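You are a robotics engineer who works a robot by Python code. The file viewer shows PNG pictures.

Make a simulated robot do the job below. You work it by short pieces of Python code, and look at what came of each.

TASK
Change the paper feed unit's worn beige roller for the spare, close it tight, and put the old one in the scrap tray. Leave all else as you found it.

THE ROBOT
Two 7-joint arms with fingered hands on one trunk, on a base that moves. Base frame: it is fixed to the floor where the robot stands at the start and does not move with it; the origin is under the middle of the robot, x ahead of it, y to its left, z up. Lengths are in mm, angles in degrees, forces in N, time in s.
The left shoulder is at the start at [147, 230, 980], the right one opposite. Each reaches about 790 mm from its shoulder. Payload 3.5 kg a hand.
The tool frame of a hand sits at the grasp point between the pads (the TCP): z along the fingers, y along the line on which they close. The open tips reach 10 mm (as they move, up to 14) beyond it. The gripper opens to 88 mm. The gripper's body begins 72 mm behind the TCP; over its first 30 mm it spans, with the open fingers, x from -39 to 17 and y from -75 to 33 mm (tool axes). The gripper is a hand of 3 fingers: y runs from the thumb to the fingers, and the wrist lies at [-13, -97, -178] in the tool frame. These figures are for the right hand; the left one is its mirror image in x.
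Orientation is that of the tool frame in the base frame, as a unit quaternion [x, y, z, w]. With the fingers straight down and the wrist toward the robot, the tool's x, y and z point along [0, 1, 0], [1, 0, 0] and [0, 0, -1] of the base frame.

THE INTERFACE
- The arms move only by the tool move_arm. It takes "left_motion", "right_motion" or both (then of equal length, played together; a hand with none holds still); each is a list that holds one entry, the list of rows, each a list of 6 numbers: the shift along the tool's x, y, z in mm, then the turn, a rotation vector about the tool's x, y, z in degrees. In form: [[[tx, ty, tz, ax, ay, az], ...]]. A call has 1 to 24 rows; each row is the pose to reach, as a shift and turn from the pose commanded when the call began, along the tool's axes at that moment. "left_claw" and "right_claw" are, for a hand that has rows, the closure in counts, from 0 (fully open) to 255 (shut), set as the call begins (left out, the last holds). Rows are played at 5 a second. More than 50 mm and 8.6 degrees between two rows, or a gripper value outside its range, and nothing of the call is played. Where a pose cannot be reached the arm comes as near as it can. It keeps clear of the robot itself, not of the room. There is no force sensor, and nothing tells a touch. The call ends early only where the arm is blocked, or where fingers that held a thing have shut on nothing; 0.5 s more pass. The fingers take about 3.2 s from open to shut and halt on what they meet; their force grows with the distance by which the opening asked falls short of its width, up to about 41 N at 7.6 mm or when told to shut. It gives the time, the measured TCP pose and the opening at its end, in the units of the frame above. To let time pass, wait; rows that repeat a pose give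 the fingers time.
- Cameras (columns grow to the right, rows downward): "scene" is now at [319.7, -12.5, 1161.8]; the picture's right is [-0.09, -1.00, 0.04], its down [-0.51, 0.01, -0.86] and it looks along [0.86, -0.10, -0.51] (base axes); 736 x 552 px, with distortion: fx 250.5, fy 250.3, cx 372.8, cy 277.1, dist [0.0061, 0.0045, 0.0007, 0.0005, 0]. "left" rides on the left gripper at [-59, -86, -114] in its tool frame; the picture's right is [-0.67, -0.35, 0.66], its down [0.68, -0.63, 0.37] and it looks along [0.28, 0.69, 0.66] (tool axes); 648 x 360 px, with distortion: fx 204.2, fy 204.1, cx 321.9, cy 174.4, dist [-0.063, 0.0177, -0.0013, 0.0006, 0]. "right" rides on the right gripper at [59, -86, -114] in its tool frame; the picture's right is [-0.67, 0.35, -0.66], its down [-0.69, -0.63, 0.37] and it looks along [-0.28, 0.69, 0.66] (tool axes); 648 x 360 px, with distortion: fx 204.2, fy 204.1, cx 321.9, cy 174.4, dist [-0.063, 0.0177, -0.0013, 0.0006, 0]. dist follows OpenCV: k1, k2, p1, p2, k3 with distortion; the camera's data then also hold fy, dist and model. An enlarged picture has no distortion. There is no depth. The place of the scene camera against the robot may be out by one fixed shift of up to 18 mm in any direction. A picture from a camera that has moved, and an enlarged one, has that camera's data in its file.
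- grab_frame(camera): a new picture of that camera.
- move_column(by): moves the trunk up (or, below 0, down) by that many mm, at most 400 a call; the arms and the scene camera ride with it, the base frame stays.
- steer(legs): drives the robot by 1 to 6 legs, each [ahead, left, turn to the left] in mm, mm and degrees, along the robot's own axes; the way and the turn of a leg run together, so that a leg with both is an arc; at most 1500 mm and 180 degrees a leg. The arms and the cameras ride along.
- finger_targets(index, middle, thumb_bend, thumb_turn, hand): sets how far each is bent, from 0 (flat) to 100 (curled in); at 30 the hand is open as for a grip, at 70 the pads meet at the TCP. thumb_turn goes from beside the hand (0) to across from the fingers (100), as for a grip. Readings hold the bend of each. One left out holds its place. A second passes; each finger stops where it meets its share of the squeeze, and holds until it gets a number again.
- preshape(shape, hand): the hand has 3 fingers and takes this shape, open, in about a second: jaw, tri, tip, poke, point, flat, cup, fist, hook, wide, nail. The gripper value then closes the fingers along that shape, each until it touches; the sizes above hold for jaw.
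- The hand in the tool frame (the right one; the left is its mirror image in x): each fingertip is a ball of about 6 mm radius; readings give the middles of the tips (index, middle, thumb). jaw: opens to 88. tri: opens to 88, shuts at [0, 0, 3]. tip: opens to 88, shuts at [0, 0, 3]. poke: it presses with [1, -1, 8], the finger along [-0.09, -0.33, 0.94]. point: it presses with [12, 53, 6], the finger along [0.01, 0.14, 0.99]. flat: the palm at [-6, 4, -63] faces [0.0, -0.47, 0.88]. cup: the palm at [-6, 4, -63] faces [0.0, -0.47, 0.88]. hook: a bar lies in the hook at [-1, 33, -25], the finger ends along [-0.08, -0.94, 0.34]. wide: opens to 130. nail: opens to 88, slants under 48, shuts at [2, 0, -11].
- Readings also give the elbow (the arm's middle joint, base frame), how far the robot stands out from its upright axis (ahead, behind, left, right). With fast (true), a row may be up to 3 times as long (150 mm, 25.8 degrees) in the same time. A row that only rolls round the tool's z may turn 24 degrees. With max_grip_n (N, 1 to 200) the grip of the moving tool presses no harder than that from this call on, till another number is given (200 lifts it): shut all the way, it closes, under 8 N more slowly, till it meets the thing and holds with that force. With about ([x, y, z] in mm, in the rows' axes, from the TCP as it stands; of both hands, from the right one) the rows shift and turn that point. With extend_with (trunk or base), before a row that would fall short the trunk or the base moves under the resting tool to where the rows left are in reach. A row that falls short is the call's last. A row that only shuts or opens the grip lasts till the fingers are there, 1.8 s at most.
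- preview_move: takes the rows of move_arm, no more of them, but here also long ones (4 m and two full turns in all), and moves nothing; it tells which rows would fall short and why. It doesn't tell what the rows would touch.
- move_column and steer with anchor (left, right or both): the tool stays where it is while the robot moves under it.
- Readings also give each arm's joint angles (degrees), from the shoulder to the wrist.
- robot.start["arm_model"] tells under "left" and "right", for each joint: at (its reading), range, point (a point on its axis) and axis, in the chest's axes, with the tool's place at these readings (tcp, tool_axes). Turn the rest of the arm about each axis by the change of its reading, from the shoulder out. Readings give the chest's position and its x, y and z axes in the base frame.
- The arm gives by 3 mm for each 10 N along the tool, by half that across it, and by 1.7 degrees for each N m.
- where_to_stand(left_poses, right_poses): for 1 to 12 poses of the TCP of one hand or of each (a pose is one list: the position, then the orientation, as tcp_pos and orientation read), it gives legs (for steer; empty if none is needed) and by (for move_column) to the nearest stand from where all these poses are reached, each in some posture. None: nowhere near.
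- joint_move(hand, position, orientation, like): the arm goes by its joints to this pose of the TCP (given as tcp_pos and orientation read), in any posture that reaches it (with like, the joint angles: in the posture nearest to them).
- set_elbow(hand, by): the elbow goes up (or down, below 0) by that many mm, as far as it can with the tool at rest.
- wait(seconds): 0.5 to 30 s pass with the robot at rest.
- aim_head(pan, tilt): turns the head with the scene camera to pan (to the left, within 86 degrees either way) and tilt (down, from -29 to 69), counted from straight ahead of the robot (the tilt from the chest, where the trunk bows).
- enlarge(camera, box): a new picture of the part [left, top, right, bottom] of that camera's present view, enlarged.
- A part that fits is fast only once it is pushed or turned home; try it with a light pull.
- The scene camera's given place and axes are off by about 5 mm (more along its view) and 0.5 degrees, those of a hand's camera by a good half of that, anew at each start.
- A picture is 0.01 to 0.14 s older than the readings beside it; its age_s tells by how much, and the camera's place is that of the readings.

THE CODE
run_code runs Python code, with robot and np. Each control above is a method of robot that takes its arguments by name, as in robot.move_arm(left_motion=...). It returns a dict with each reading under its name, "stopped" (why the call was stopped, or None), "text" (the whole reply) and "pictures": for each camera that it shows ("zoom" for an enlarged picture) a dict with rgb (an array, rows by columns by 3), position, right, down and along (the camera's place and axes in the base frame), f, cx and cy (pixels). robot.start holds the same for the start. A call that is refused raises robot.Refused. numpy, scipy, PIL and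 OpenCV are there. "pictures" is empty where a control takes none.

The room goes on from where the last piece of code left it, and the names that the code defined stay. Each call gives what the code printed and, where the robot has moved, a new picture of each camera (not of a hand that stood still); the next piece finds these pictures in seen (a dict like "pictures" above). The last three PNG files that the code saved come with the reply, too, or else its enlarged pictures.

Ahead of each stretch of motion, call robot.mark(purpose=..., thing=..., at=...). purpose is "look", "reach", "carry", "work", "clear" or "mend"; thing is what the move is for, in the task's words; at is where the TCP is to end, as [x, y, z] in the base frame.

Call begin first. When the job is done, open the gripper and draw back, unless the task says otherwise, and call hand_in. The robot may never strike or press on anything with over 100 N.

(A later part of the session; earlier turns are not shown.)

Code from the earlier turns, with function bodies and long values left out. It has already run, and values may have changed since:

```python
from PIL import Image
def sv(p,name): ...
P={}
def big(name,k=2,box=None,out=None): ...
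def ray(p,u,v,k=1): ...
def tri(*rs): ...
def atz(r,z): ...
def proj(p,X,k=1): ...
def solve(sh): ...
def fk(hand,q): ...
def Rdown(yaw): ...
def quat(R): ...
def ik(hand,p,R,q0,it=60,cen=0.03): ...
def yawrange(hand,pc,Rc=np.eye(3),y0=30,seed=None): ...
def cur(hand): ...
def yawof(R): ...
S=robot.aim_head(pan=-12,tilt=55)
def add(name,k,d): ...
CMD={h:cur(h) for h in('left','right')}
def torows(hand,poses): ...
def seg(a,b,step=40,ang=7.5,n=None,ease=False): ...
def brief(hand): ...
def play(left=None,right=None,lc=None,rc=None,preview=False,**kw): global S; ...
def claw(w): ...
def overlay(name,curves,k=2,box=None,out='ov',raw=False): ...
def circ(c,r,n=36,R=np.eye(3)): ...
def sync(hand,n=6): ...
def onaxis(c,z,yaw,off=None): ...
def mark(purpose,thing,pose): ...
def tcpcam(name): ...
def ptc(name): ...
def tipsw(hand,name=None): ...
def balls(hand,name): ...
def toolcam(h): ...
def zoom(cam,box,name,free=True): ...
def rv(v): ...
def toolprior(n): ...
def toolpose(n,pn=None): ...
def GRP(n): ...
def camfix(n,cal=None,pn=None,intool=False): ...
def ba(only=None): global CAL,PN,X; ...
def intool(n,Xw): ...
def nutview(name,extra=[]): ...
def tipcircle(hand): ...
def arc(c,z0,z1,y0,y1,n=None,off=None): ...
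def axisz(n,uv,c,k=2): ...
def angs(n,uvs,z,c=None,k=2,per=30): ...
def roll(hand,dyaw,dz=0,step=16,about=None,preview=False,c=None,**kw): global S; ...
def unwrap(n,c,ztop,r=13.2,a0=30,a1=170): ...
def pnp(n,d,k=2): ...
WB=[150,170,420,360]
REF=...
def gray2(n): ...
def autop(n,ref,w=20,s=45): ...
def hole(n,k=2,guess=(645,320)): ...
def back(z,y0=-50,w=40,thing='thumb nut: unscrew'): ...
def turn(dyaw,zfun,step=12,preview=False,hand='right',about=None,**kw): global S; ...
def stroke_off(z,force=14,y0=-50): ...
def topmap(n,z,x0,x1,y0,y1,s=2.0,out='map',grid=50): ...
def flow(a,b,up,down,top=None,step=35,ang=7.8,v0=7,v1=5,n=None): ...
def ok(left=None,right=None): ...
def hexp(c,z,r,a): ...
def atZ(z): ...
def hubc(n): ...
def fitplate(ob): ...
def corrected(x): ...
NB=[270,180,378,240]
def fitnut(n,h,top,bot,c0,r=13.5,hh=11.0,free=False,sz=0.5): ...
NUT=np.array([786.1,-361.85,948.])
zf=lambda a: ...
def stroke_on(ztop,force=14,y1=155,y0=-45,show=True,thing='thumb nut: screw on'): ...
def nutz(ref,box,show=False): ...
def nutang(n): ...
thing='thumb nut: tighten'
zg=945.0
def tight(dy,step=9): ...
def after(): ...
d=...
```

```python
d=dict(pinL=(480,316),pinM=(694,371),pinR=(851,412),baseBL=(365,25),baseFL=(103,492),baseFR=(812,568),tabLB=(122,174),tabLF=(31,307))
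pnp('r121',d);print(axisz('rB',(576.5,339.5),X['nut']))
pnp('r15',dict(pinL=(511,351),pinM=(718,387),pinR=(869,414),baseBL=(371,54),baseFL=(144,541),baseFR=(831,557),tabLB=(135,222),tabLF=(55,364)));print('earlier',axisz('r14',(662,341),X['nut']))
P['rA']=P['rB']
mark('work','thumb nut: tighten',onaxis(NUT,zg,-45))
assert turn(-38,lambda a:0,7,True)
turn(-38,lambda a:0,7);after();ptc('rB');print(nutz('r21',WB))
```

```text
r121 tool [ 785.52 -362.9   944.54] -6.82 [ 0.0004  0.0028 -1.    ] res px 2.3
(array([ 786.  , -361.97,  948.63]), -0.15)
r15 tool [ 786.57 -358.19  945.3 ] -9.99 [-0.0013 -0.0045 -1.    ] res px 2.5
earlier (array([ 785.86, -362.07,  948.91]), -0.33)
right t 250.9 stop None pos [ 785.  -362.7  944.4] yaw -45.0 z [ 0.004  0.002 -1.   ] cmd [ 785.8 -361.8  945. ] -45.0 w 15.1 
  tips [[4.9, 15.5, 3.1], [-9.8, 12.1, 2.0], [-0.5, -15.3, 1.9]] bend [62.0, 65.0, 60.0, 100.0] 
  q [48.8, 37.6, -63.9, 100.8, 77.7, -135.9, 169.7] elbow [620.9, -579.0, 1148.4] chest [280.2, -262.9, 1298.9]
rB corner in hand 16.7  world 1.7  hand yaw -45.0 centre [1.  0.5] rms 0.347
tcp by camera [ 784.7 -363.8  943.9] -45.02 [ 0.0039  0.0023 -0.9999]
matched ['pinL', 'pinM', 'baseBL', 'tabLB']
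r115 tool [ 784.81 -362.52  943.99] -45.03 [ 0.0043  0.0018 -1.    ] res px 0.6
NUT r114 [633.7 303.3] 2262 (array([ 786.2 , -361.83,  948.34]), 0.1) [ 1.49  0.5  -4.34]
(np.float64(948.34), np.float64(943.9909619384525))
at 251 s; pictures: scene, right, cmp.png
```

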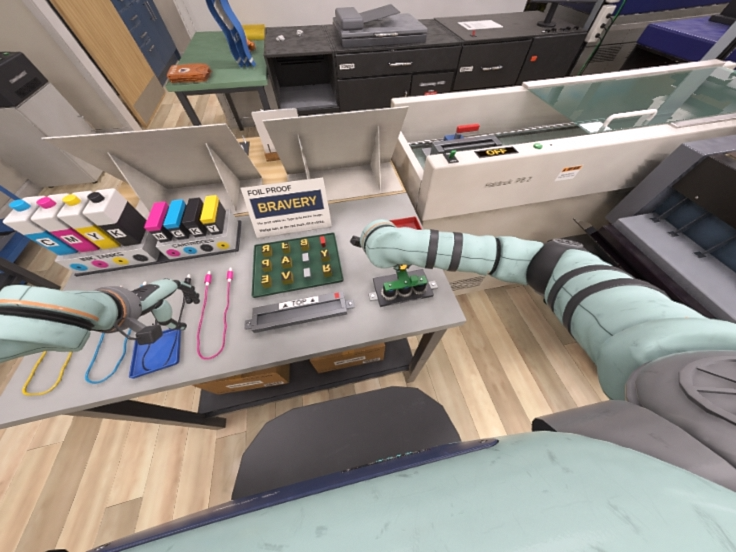

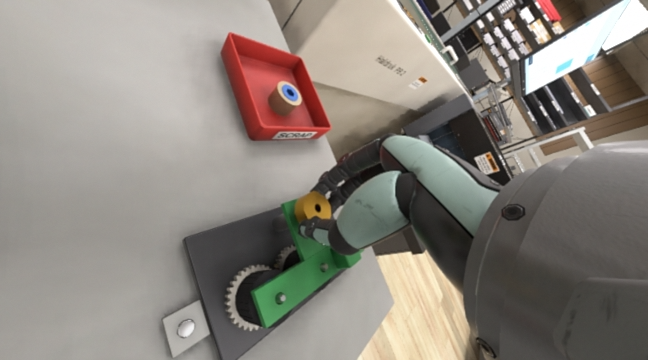

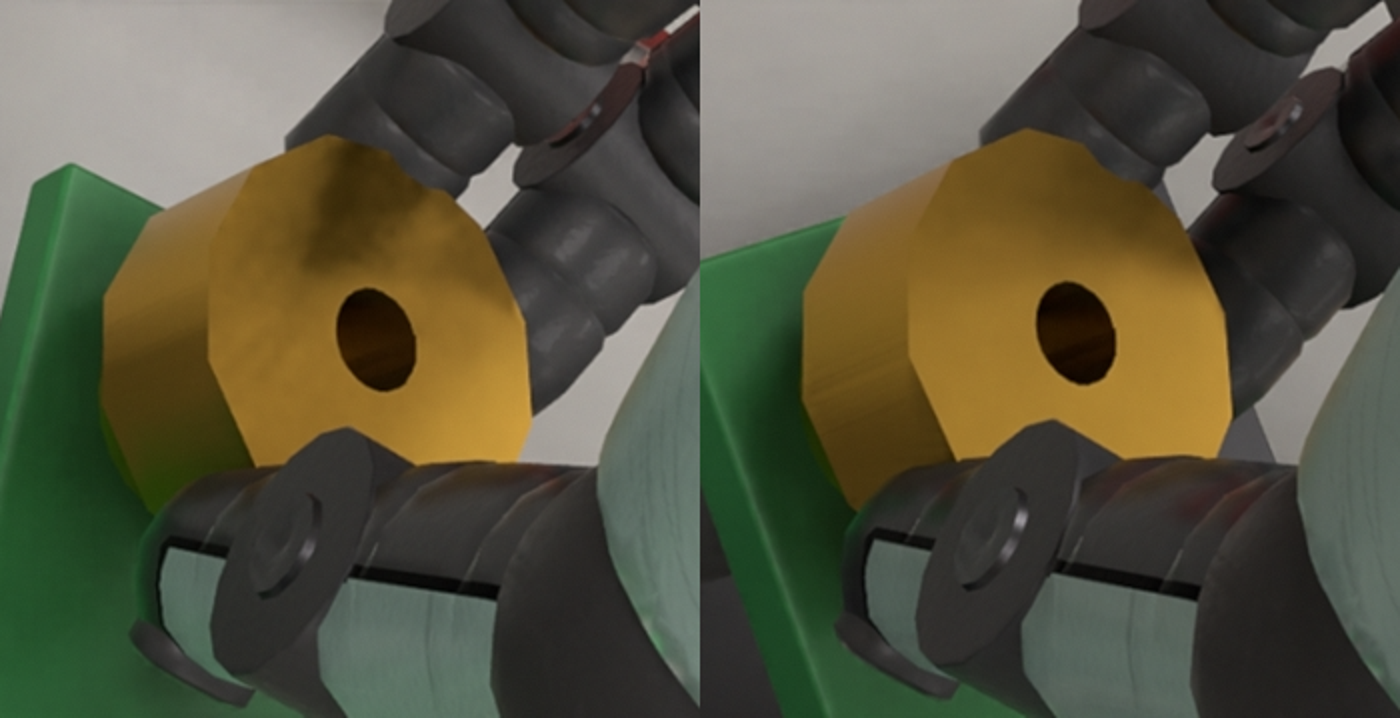

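```python
zg=944.6
mark('work',thing,onaxis(NUT,zg,155))
play(right=[CMD['right']],rc=claw(40))
assert S['right_grip_width']>32 and turn(200,lambda a:0,16,True)
turn(200,lambda a:0,16)
OFF=np.array([-0.2,0.2,0])
mark('work',thing,onaxis(NUT,zg,20))
play(right=[onaxis(NUT,zg,155)]*5,rc=255,max_grip_n=28)
zoom('right',NB,'rA',free=False);nutang('rA')
tight(-135);ptc('rB')
zoom('right',[140,130,440,360],'r122',free=False);big('r122')
```

```text
right t 252.3 stop None pos [ 787.1 -362.1  945.2] yaw -45.0 z [ 0.004  0.002 -1.   ] cmd [ 785.8 -361.8  945. ] -45.0 w 39.7 
  tips [[4.4, 26.4, 4.4], [-10.4, 26.0, 3.0], [-0.1, -26.9, 3.4]] bend [52.0, 52.0, 52.0, 100.0] 
  q [48.9, 37.6, -63.9, 100.8, 77.8, -135.9, 169.6] elbow [622.5, -574.1, 1149.5] chest [282.6, -262.1, 1298.4]
right t 255.8 stop None pos [ 785.3 -360.8  944.5] yaw 155.1 z [-0.     0.004 -1.   ] cmd [ 786.4 -361.8  945. ] 155.0 w 40.0 
  tips [[4.5, 26.4, 3.5], [-10.4, 26.0, 3.0], [-0.1, -26.9, 3.4]] bend [52.0, 52.0, 53.0, 100.0] 
  q [65.9, 39.3, -78.1, 58.9, 150.6, -104.4, -86.7] elbow [662.7, -556.2, 1223.5] chest [282.8, -261.7, 1299.4]
right t 258.1 stop None pos [ 787.5 -361.5  943.8] yaw 155.0 z [ 0.002  0.001 -1.   ] cmd [ 786.2 -362.1  944.6] 155.0 w 19.9 
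  tips [[6.2, 16.2, 3.3], [-10.2, 15.1, 3.1], [1.0, -15.7, 2.0]] bend [61.0, 63.0, 60.0, 100.0] 
  q [65.9, 39.4, -78.1, 59.0, 150.4, -104.3, -86.6] elbow [662.7, -556.2, 1223.5] chest [283.3, -261.1, 1300.2]
rA corner in hand 26.0  world 1.0  hand yaw 155.0 centre [-0.41  1.25] rms 0.037
right t 262.3 stop None pos [ 783.  -362.4  944.1] yaw 20.4 z [-0.001  0.006 -1.   ] cmd [ 785.8 -361.7  944.6] 20.0 w 16.5 
  tips [[8.8, 12.9, 3.3], [-8.1, 16.4, 2.8], [0.9, -14.1, 2.1]] bend [64.0, 62.0, 60.0, 100.0] 
  q [51.3, 58.9, -74.8, 112.0, 46.8, -65.8, 90.0] elbow [605.7, -668.8, 1215.1] chest [282.0, -262.2, 1299.2]
rB corner in hand 14.3  world 4.7  hand yaw 20.4 centre [-2.18  2.41] rms 0.268
tcp by camera [ 784.  -362.6  944.1] 20.38 [ 0.0004  0.0068 -1.    ]
at 262 s; pictures: scene, right, cmp.png, r122.png
```

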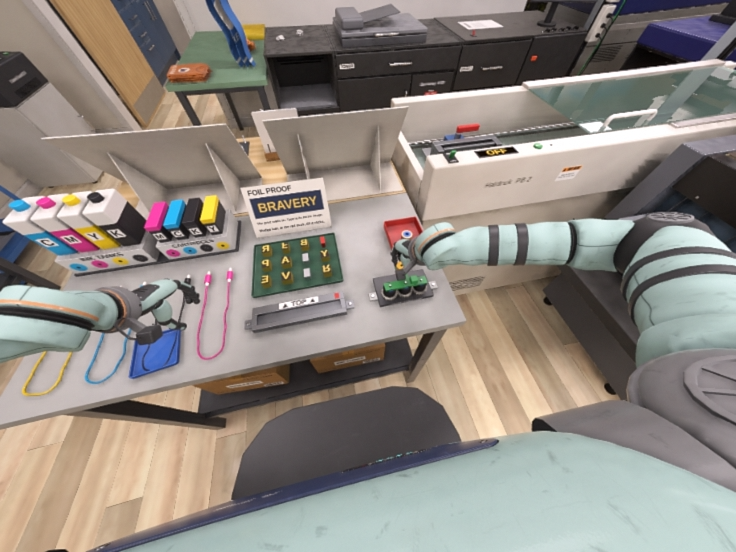

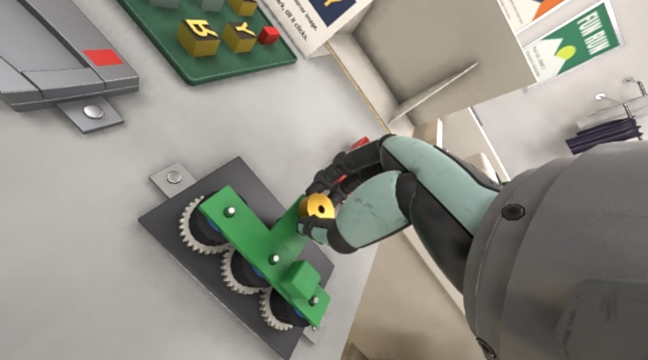

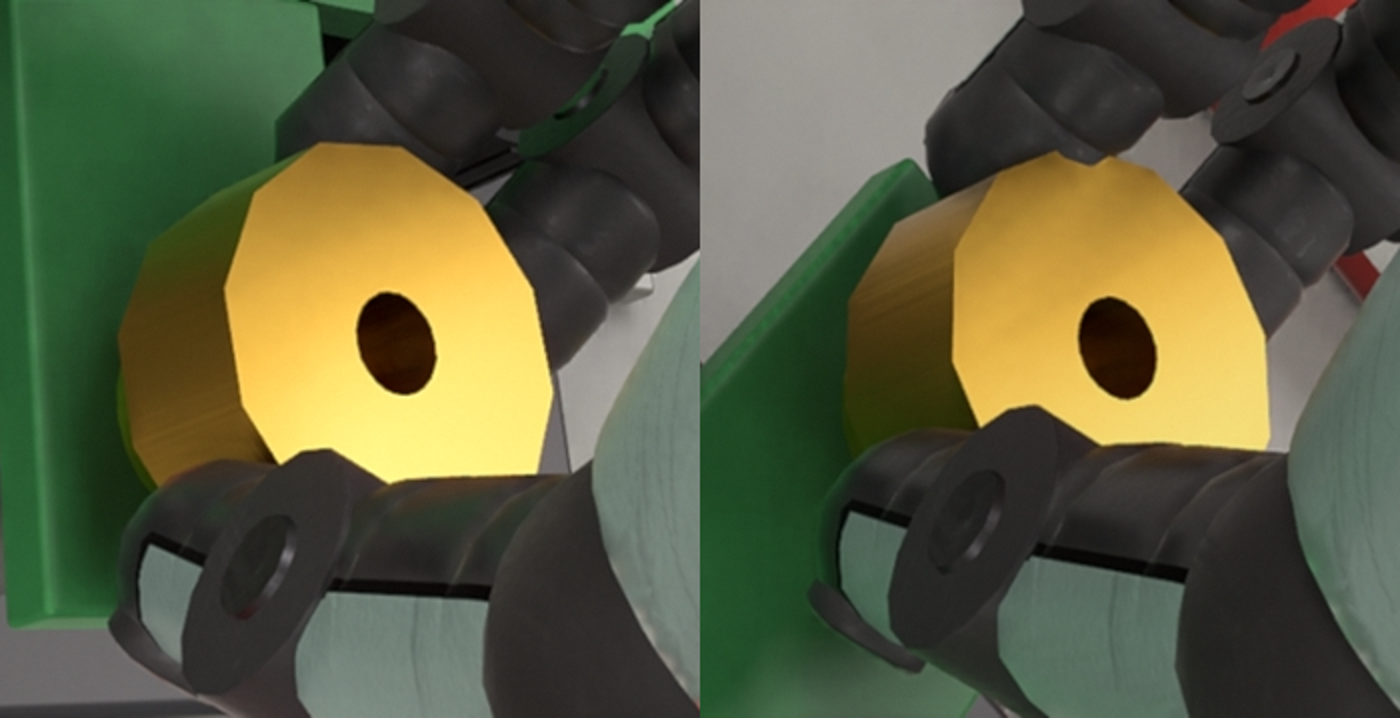

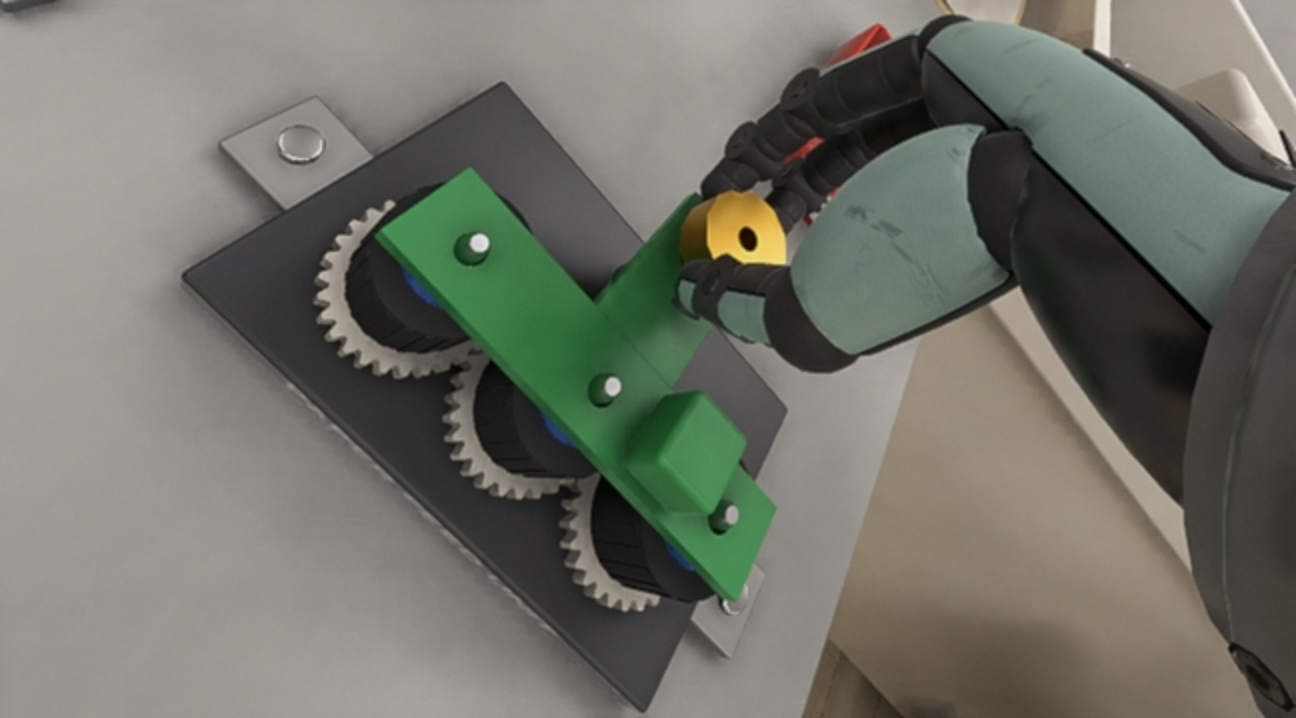

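```python
d=dict(pinL=(479,243),pinM=(613,386),pinR=(731,514),baseBL=(503,82),baseFL=(183,276),baseBR=(788,410),baseFR=(643,711),tabLB=(318,96),tabLF=(221,143),tabRF=(729,657))
pnp('r122',d);print(axisz('rB',(617.5,348),X['nut']),axisz('r122',(747.5,238),X['nut']))
print(angs('rB',[(451,360),(454,251),(494,175),(561,150),(647,168),(723,236),(767,338)],948.5,(617.5,348)))
P['rA']=P['rB']
mark('work','thumb nut: tighten',onaxis(NUT,zg,-25))
assert turn(-45,lambda a:0,6,True)
turn(-45,lambda a:0,6,right_claw=255,max_grip_n=36);after();ptc('rB')
zoom('right',WB,'r123',free=False);big('r123')
```

```text
r122 tool [ 783.96 -361.05  943.87] 20.43 [-0.0003  0.0058 -1.    ] res px 1.1
(array([ 786.06, -362.01,  948.54]), -0.16) (array([ 786.16, -361.6 ,  948.38]), 0.25)
(array([3.4, 3.8, 6. , 8.8, 6.3, 4.4, 3.2]), array([13.58, 13.5 , 13.63, 13.2 , 13.38, 13.77, 13.76]), array([ 786.09, -362.02,  948.5 ]))
right t 264.8 stop stopped in row 7 (right hand): the held thing left the tool; the commanded pose is now the measured one pos [ 795.6 -360.2  947.9] yaw -11.0 z [ 0.02   0.011 -1.   ] cmd [ 786.  -361.6  944.6] -25.0 w 6.5 
  tips [[5.3, 6.4, 0.6], [-10.1, 7.1, 2.6], [11.5, 10.2, -6.8]] bend [71.0, 70.0, 76.0, 96.0] 
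  q [50.3, 49.4, -70.4, 110.3, 54.7, -99.6, 127.9] elbow [614.9, -627.0, 1183.7] chest [287.4, -263.4, 1299.0]
Traceback (most recent call last):
  File "code78", line 7, in <module>
    turn(-45,lambda a:0,6,right_claw=255,max_grip_n=36);after();ptc('rB')
    ~~~~^^^^^^^^^^^^^^^^^^^^^^^^^^^^^^^^^^^^^^^^^^^^^^^
  File "code38", line 12, in turn
    assert S['stopped'] is None and abs((yawof(cur(hand)[1])-yawof(R2)+180)%360-180)<4
           ^^^^^^^^^^^^^^^^^^^^^^^^^^^^^^^^^^^^^^^^^^^^^^^^^^^^^^^^^^^^^^^^^^^^^^^^^^^
AssertionError
at 265 s; pictures: scene, right
```

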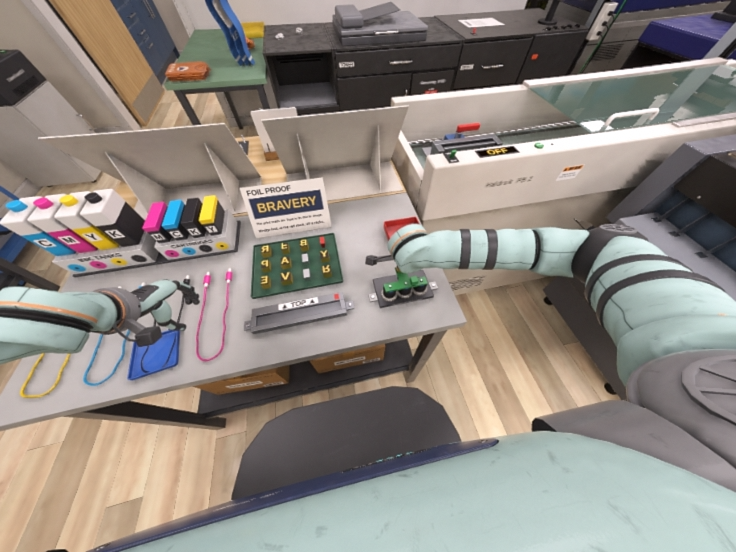

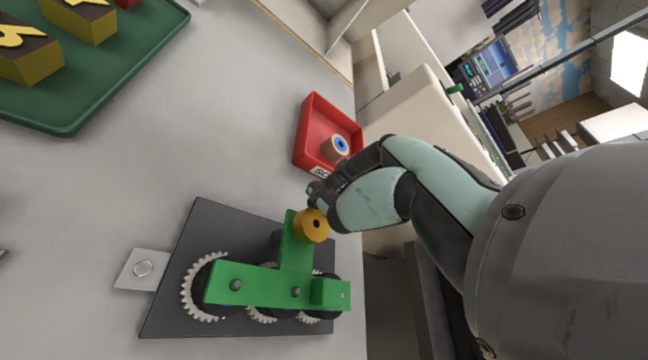

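```python
sync('right')
zoom('right',[258,195,366,255],'r124',free=False);big('r124')
zoom('right',[110,170,410,360],'r125',free=False);big('r125')
```

```text
right cmd [ 788.6 -358.6  947.9] -10.68 [ 0.0147  0.0083 -0.9999] was [ 786.  -361.6  944.6] rms 0.56
at 265 s; pictures: scene, r124.png, r125.png
```

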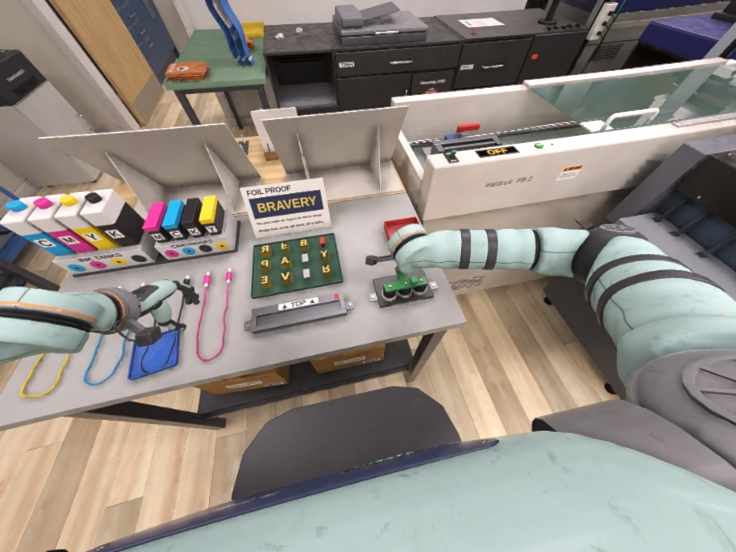

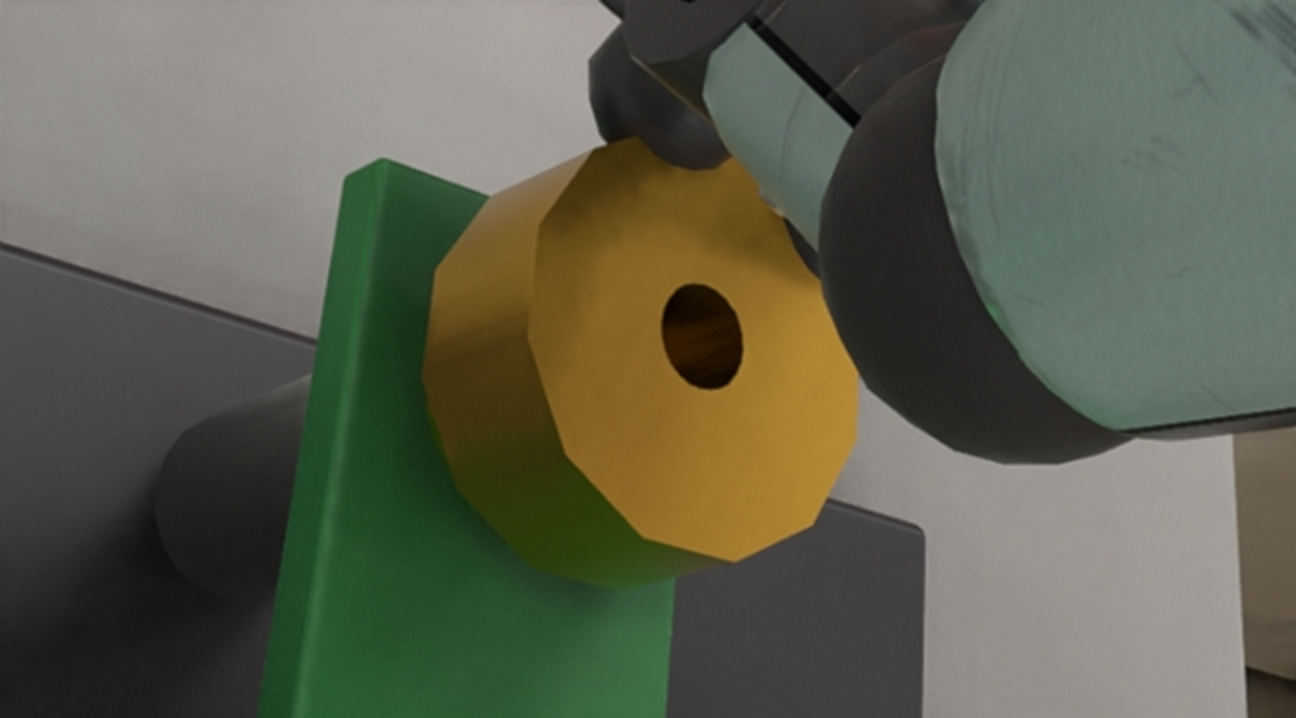

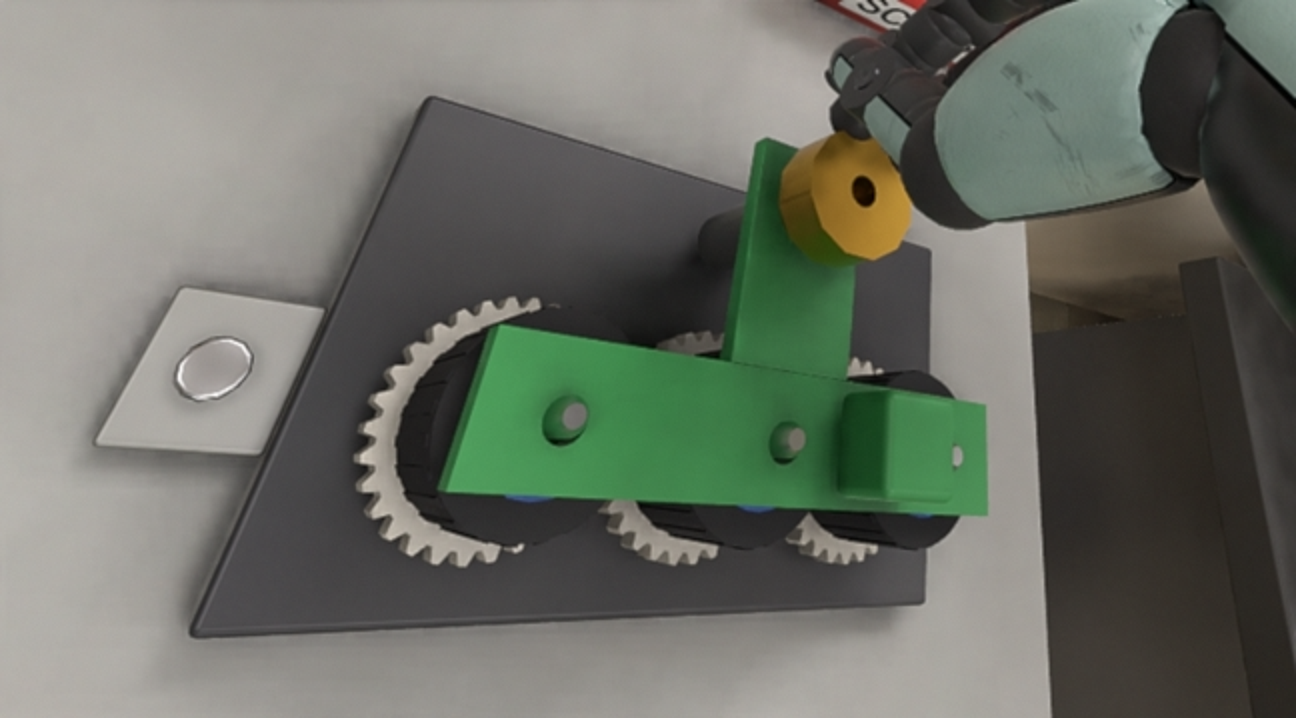

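```python
d=dict(pinL=(575,415),pinM=(797,439),pinR=(957,456),baseBL=(432,97),baseFL=(192,633),baseFR=(926,602),baseBR=(932,250),tabLB=(183,287),tabLF=(95,443))
pnp('r125',d);print(axisz('r124',(702.5,336.5),X['nut']),axisz('r125',(863.5,191),X['nut']))
print(angs('r124',[(527,338),(541,224),(594,150),(565,453),(641,538),(737,563),(814,524),(855,438)],948.4,(702.5,336.5)))
R0=Rdown(-11)
A=[(np.array([797.5,-360,948.5]),CMD['right'][1]),(np.array([799,-360.5,953]),R0),(np.array([798,-360.5,959]),R0),(np.array([795,-361,964]),R0)]
mark('mend','thumb nut: fingers off after the slip',A[-1])
play(right=A)
zoom('right',[110,170,410,360],'r126');big('r126')
```

```text
r125 tool [ 795.33 -359.07  946.8 ] -10.85 [ 0.0184  0.0121 -0.9998] res px 1.2
(array([ 785.96, -361.97,  947.96]), -0.18) (array([ 786.09, -361.86,  947.86]), -0.02)
(array([26.8, 26.1, 26.8, 26.4, 26.3, 27.6, 27.5, 27.3]), array([13.44, 13.32, 13.37, 13.41, 13.52, 13.52, 13.53, 13.34]), array([ 785.71, -361.67,  948.4 ]))
right t 266.3 stop None pos [ 795.7 -360.2  963.4] yaw -10.7 z [-0.001  0.002 -1.   ] cmd [ 795 -361  964] -11.0 w 4.5 
  tips [[4.6, 4.6, 3.2], [-9.0, 1.9, 3.7], [0.7, -12.6, 0.8]] bend [68.0, 71.0, 61.0, 100.0] 
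  q [51.8, 50.4, -69.0, 110.7, 58.9, -101.1, 126.6] elbow [621.1, -627.3, 1195.6] chest [283.4, -261.5, 1298.4]
at 266 s; pictures: scene, right, r126.png
```

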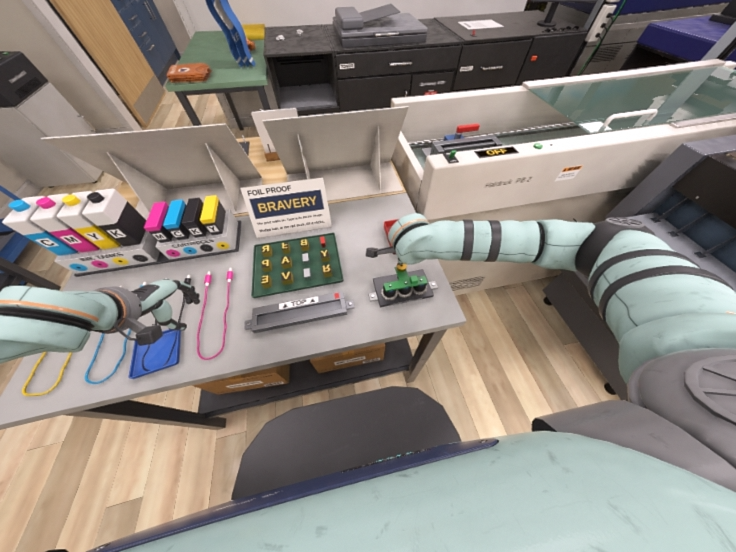

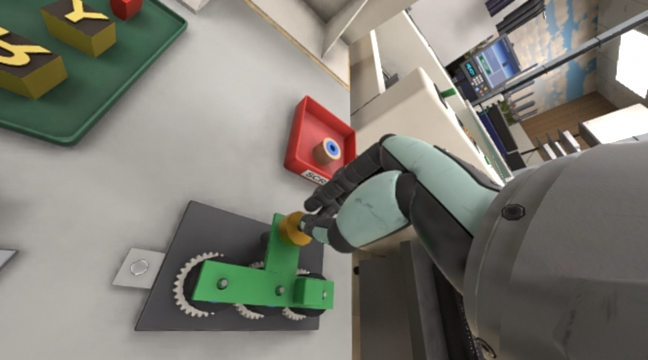

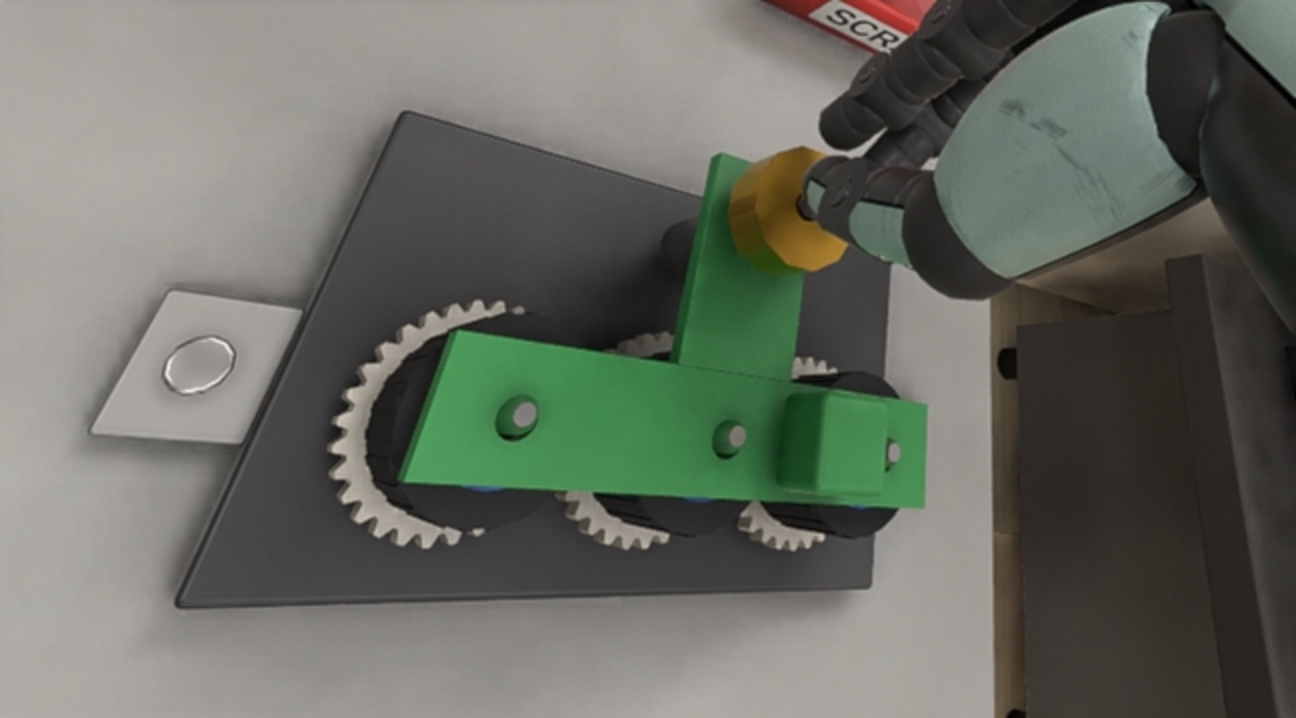

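```python
OFF=np.array([0.6,0.2,0]);zg=944.0
play(right=seg(CMD['right'],onaxis(NUT,964,45),n=9,ease=True),rc=claw(40))
assert S['right_grip_width']>34
sync('right')
g=onaxis(NUT,zg,45);mark('mend','thumb nut: confirm tight',g)
play(right=seg(CMD['right'],g,n=3,ease=True))
zoom('right',NB,'r127');nutang('r127');big('r127')
zoom('right',[140,130,440,360],'r128');big('r128')
```

```text
right t 268.6 stop None pos [ 787.5 -364.   963.2] yaw 44.8 z [ 0.004 -0.002 -1.   ] cmd [ 786.4 -362.4  964. ] 45.0 w 39.3 
  tips [[4.9, 25.9, 4.4], [-9.7, 25.9, 3.1], [-0.3, -27.3, 2.3]] bend [52.0, 52.0, 52.0, 100.0] 
  q [56.2, 64.7, -77.4, 109.5, 59.8, -44.0, 50.6] elbow [603.5, -679.7, 1251.2] chest [283.7, -261.8, 1298.7]
right cmd [ 787.2 -361.9  964.2] 45.01 [-0.0004  0.0001 -1.    ] was [ 786.4 -362.4  964. ] rms 0.31
right t 269.6 stop None pos [ 787.3 -362.7  944.2] yaw 44.8 z [ 0.002 -0.001 -1.   ] cmd [ 786.4 -362.4  944. ] 45.0 w 39.3 
  tips [[4.9, 25.9, 4.4], [-9.7, 25.9, 3.1], [-0.3, -27.3, 2.3]] bend [52.0, 52.0, 52.0, 100.0] 
  q [53.8, 62.8, -77.4, 107.4, 56.6, -42.8, 50.7] elbow [603.1, -675.9, 1233.6] chest [283.6, -261.8, 1298.6]
r127 corner in hand 12.2  world 27.0  hand yaw 44.8 centre [-0.25  0.76] rms 0.036
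at 270 s; pictures: scene, right, r127.png, r128.png
```

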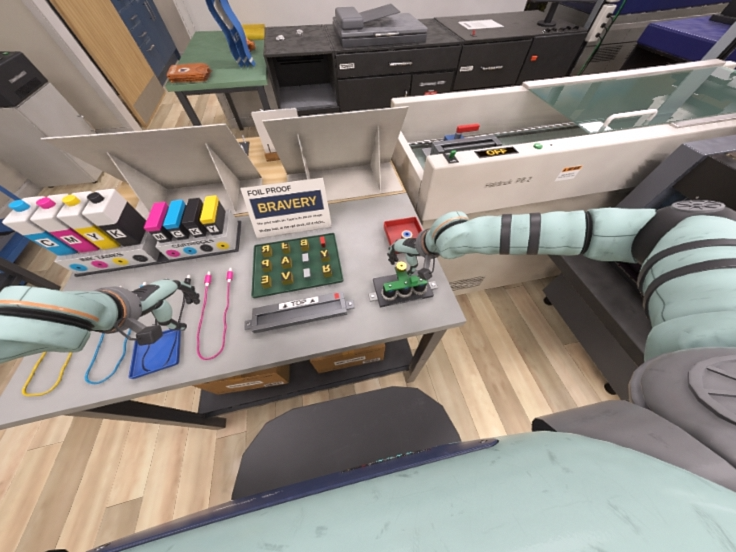

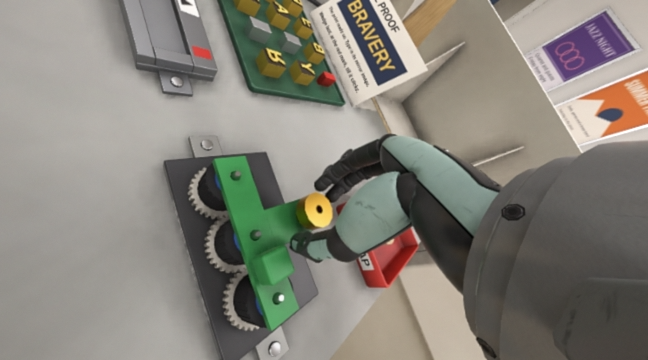

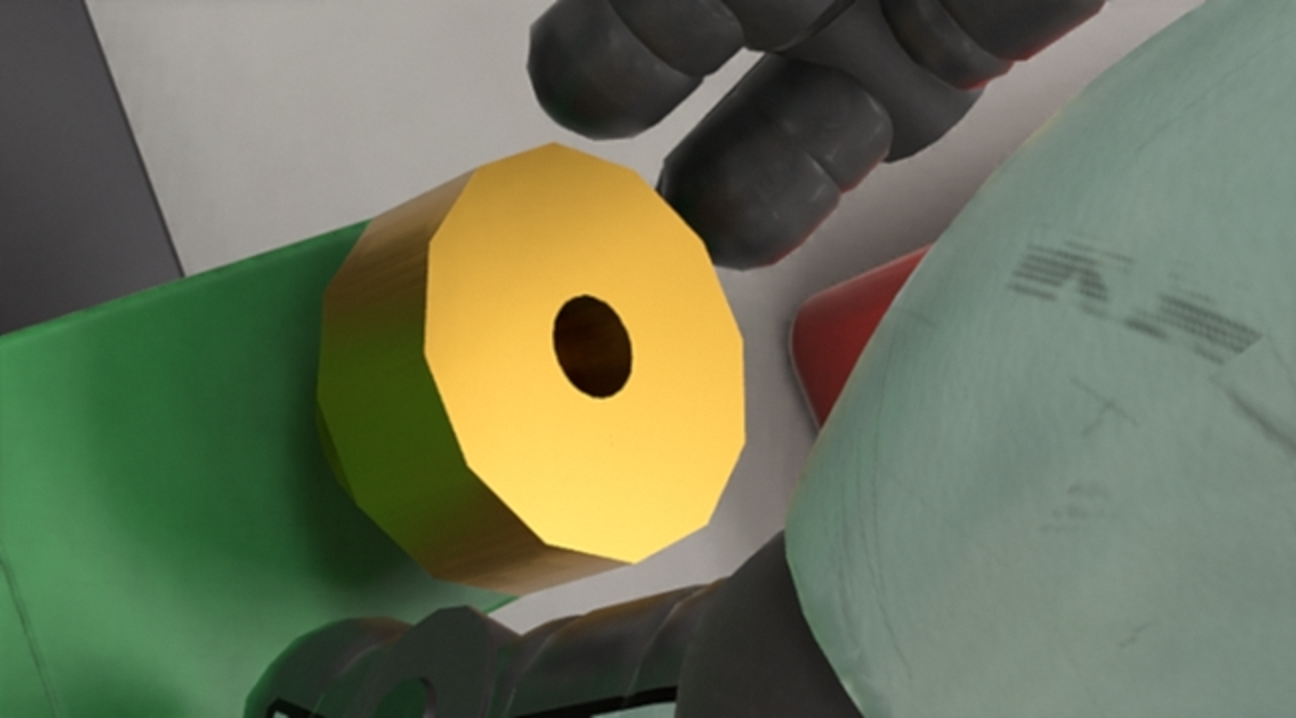

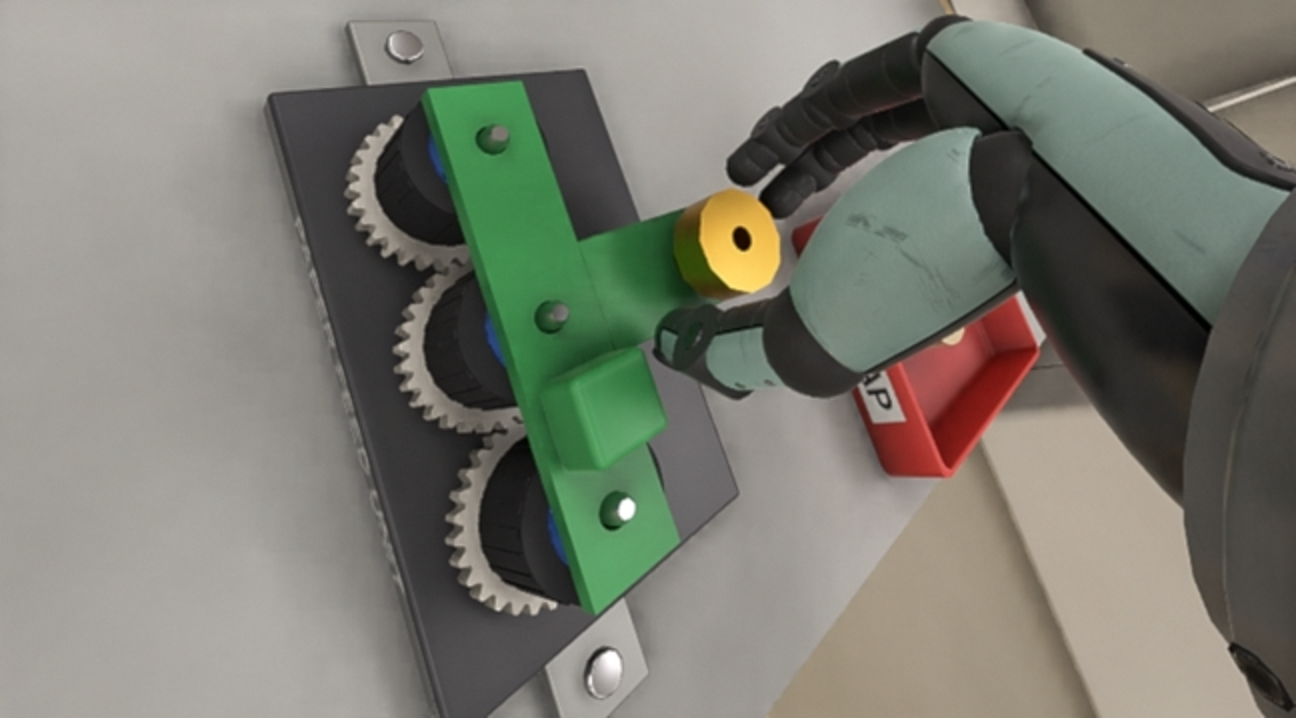

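```python
pnp('r128',dict(pinL=(501,133),pinM=(560,312),pinR=(625,508),baseBL=(584,70),baseFL=(271,93),baseBR=(740,493),tabLB=(435,21),tabLF=(349,21),tabRB=(648,672)));print(axisz('r127',(593,346.5),X['nut']))
mark('work','thumb nut: tighten',onaxis(NUT,zg,23))
play(right=[CMD['right']]*4,rc=255,max_grip_n=28)
zoom('right',NB,'rA',free=False);nutang('rA')
assert turn(-22,lambda a:0,5,True)
turn(-22,lambda a:0,5);after();ptc('rB')
```

```text
r128 tool [ 785.68 -362.49  943.87] 44.88 [ 0.0004 -0.0003 -1.    ] res px 1.3
(array([ 786.15, -362.15,  948.31]), -0.31)
right t 271.8 stop None pos [ 785.8 -362.8  943.2] yaw 45.0 z [ 0.001  0.002 -1.   ] cmd [ 786.4 -362.4  944. ] 45.0 w 14.8 
  tips [[5.9, 14.3, 4.3], [-10.3, 12.7, 3.4], [-0.1, -16.4, 2.0]] bend [62.0, 64.0, 60.0, 100.0] 
  q [53.9, 62.8, -77.5, 107.2, 56.9, -42.3, 50.2] elbow [603.1, -675.9, 1233.6] chest [282.3, -262.7, 1298.5]
rA corner in hand 12.0  world 26.9  hand yaw 45.0 centre [0.15 0.16] rms 0.047
right t 273.5 stop None pos [ 785.1 -358.4  943.8] yaw 23.6 z [-0.003  0.002 -1.   ] cmd [ 786.2 -362.5  944. ] 23.0 w 14.7 
  tips [[6.2, 12.3, 3.5], [-9.2, 15.2, 3.1], [1.8, -15.4, 2.7]] bend [65.0, 62.0, 60.0, 100.0] 
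  q [49.0, 58.7, -71.6, 111.2, 48.0, -63.8, 83.3] elbow [600.1, -665.3, 1210.1] chest [281.8, -260.4, 1299.3]
rB corner in hand 2.3  world 25.8  hand yaw 23.6 centre [-3.28 -0.04] rms 0.284
tcp by camera [ 786.7 -359.4  943.9] 23.44 [-0.0045  0.004  -0.9999]
at 273 s; pictures: scene, right, cmp.png
```

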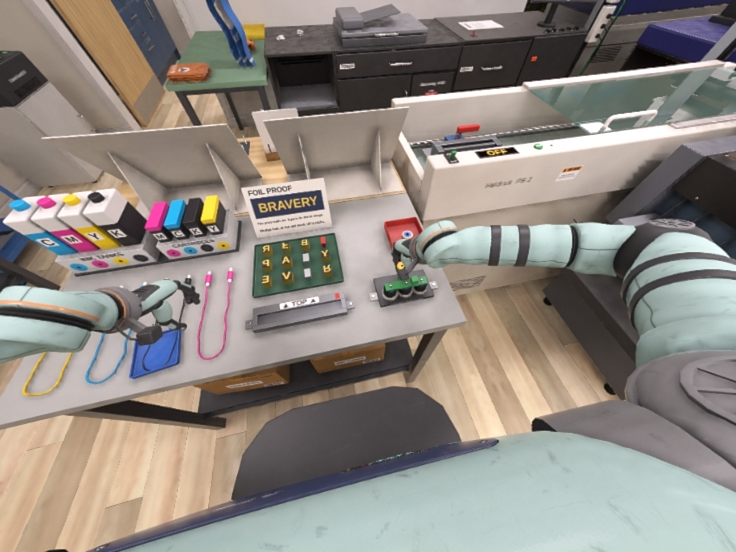

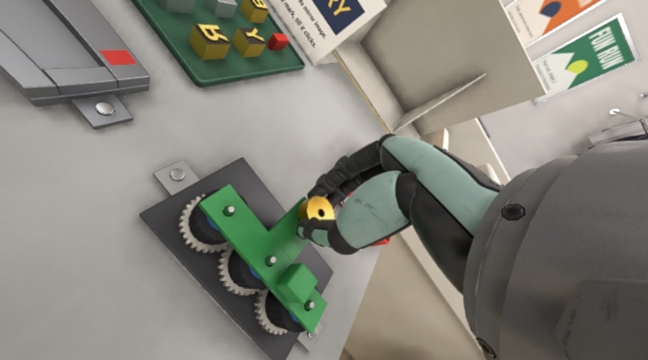

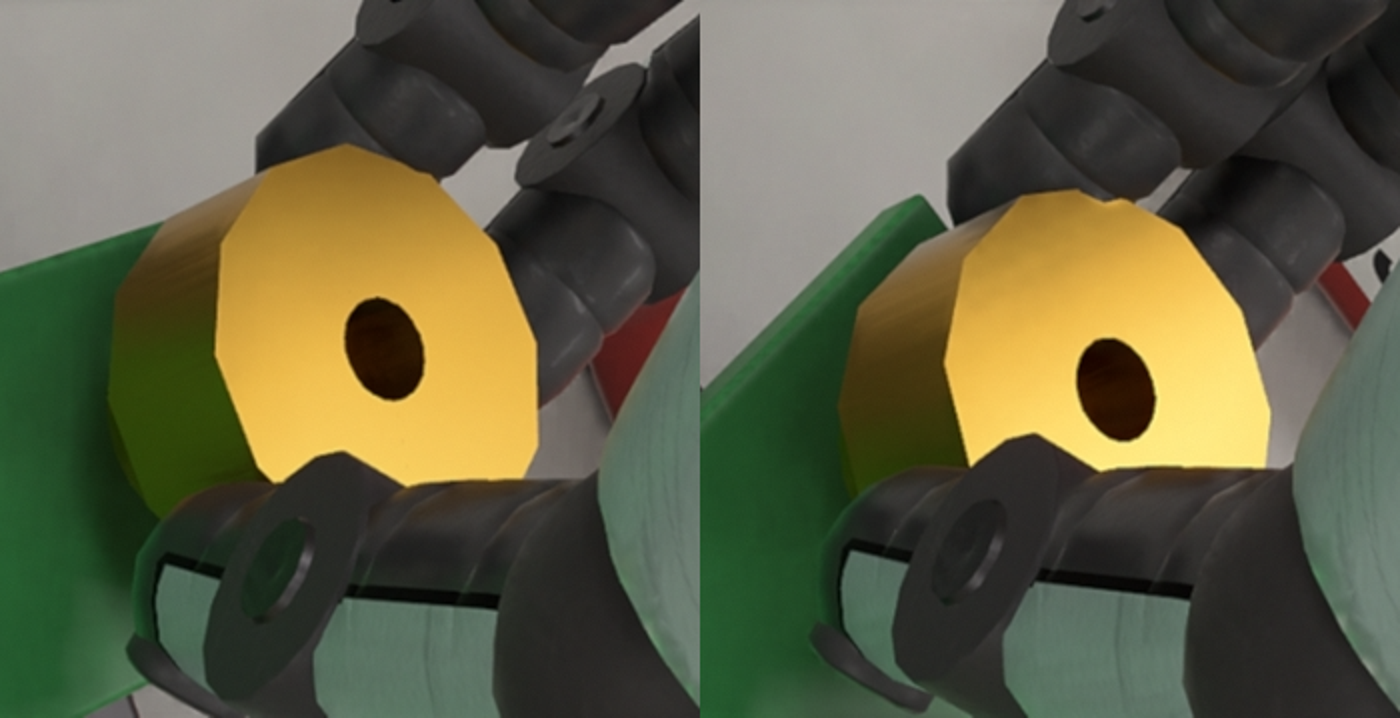

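```python
g=(np.array([700,-470,1080.]),Rdown(15))
mark('clear','paper feed unit',g)
play(right=[CMD['right']],rc=claw(42))
zoom('right',NB,'r129');nutang('r129')
assert S['right_grip_width']>34
p,R=CMD['right']
play(right=[(p+[0,0,z],R) for z in(8,22,38)])
Rp=flow(CMD['right'],g,10,0,top=1060,v0=15,v1=10,n=9)
Lp=seg(CMD['left'],([600,70,1070],Rdown(0)),n=9,ease=True)
if ok(Lp,Rp): play(Lp,Rp,lc=0,rc=0)
zoom('scene',[345,205,465,315],'s30');big('s30',1.5)
zoom('right',[100,100,340,260],'r130');big('r130')
zoom('scene',[0,170,350,420],'s31');big('s31',1.5)
```

```text
right t 274.9 stop None pos [ 787.1 -364.6  943.5] yaw 23.0 z [-0.004  0.001 -1.   ] cmd [ 786.2 -362.5  944. ] 23.0 w 41.9 
  tips [[5.3, 28.2, 3.1], [-9.4, 26.5, 3.2], [1.1, -28.1, 3.0]] bend [50.0, 51.0, 51.0, 100.0] 
  q [49.0, 58.9, -71.6, 111.2, 48.1, -64.2, 83.5] elbow [600.6, -668.8, 1209.2] chest [282.5, -261.9, 1300.0]
r129 corner in hand 3.6  world 26.6  hand yaw 23.0 centre [1.11 0.14] rms 0.038
right t 275.8 stop None pos [ 785.7 -363.7  981.8] yaw 23.0 z [-0.003  0.002 -1.   ] cmd [ 786.2 -362.5  982. ] 23.0 w 41.8 
  tips [[5.3, 28.2, 3.1], [-9.4, 26.5, 3.2], [1.1, -28.1, 3.0]] bend [51.0, 51.0, 52.0, 100.0] 
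  q [52.1, 62.0, -69.9, 115.6, 54.0, -67.9, 84.0] elbow [602.5, -675.1, 1230.4] chest [282.5, -261.8, 1300.0]
9 ['every row is in reach']
left t 278.4 stop None pos [ 599.6   69.2 1069.4] yaw 0.1 z [-0.003 -0.003 -1.   ] cmd [ 600.   70. 1070.] -0.0 w 81.7 
  tips [[-4.9, 49.0, 1.8], [10.0, 49.5, 2.6], [-0.5, -50.3, 0.6]] bend [30.0, 30.0, 35.0, 97.0] 
  q [74.5, 96.0, -94.0, 143.6, 54.1, -57.4, 92.4] elbow [328.3, 269.6, 1373.5] chest [282.0, -262.4, 1300.0]
right t 278.4 stop None pos [ 700.1 -472.  1080.8] yaw 15.4 z [ 0.  0. -1.] cmd [ 700. -470. 1080.] 15.0 w 87.0 
  tips [[4.4, 48.5, 3.1], [-8.1, 48.7, 4.3], [0.1, -51.2, 0.6]] bend [31.0, 30.0, 30.0, 97.0] 
  q [49.2, 95.8, -62.3, 143.8, 63.3, -66.9, 92.3] elbow [501.5, -763.2, 1350.8] chest [282.0, -262.4, 1300.0]
at 281 s; pictures: scene, right, left, s30.png, r130.png, s31.png
```

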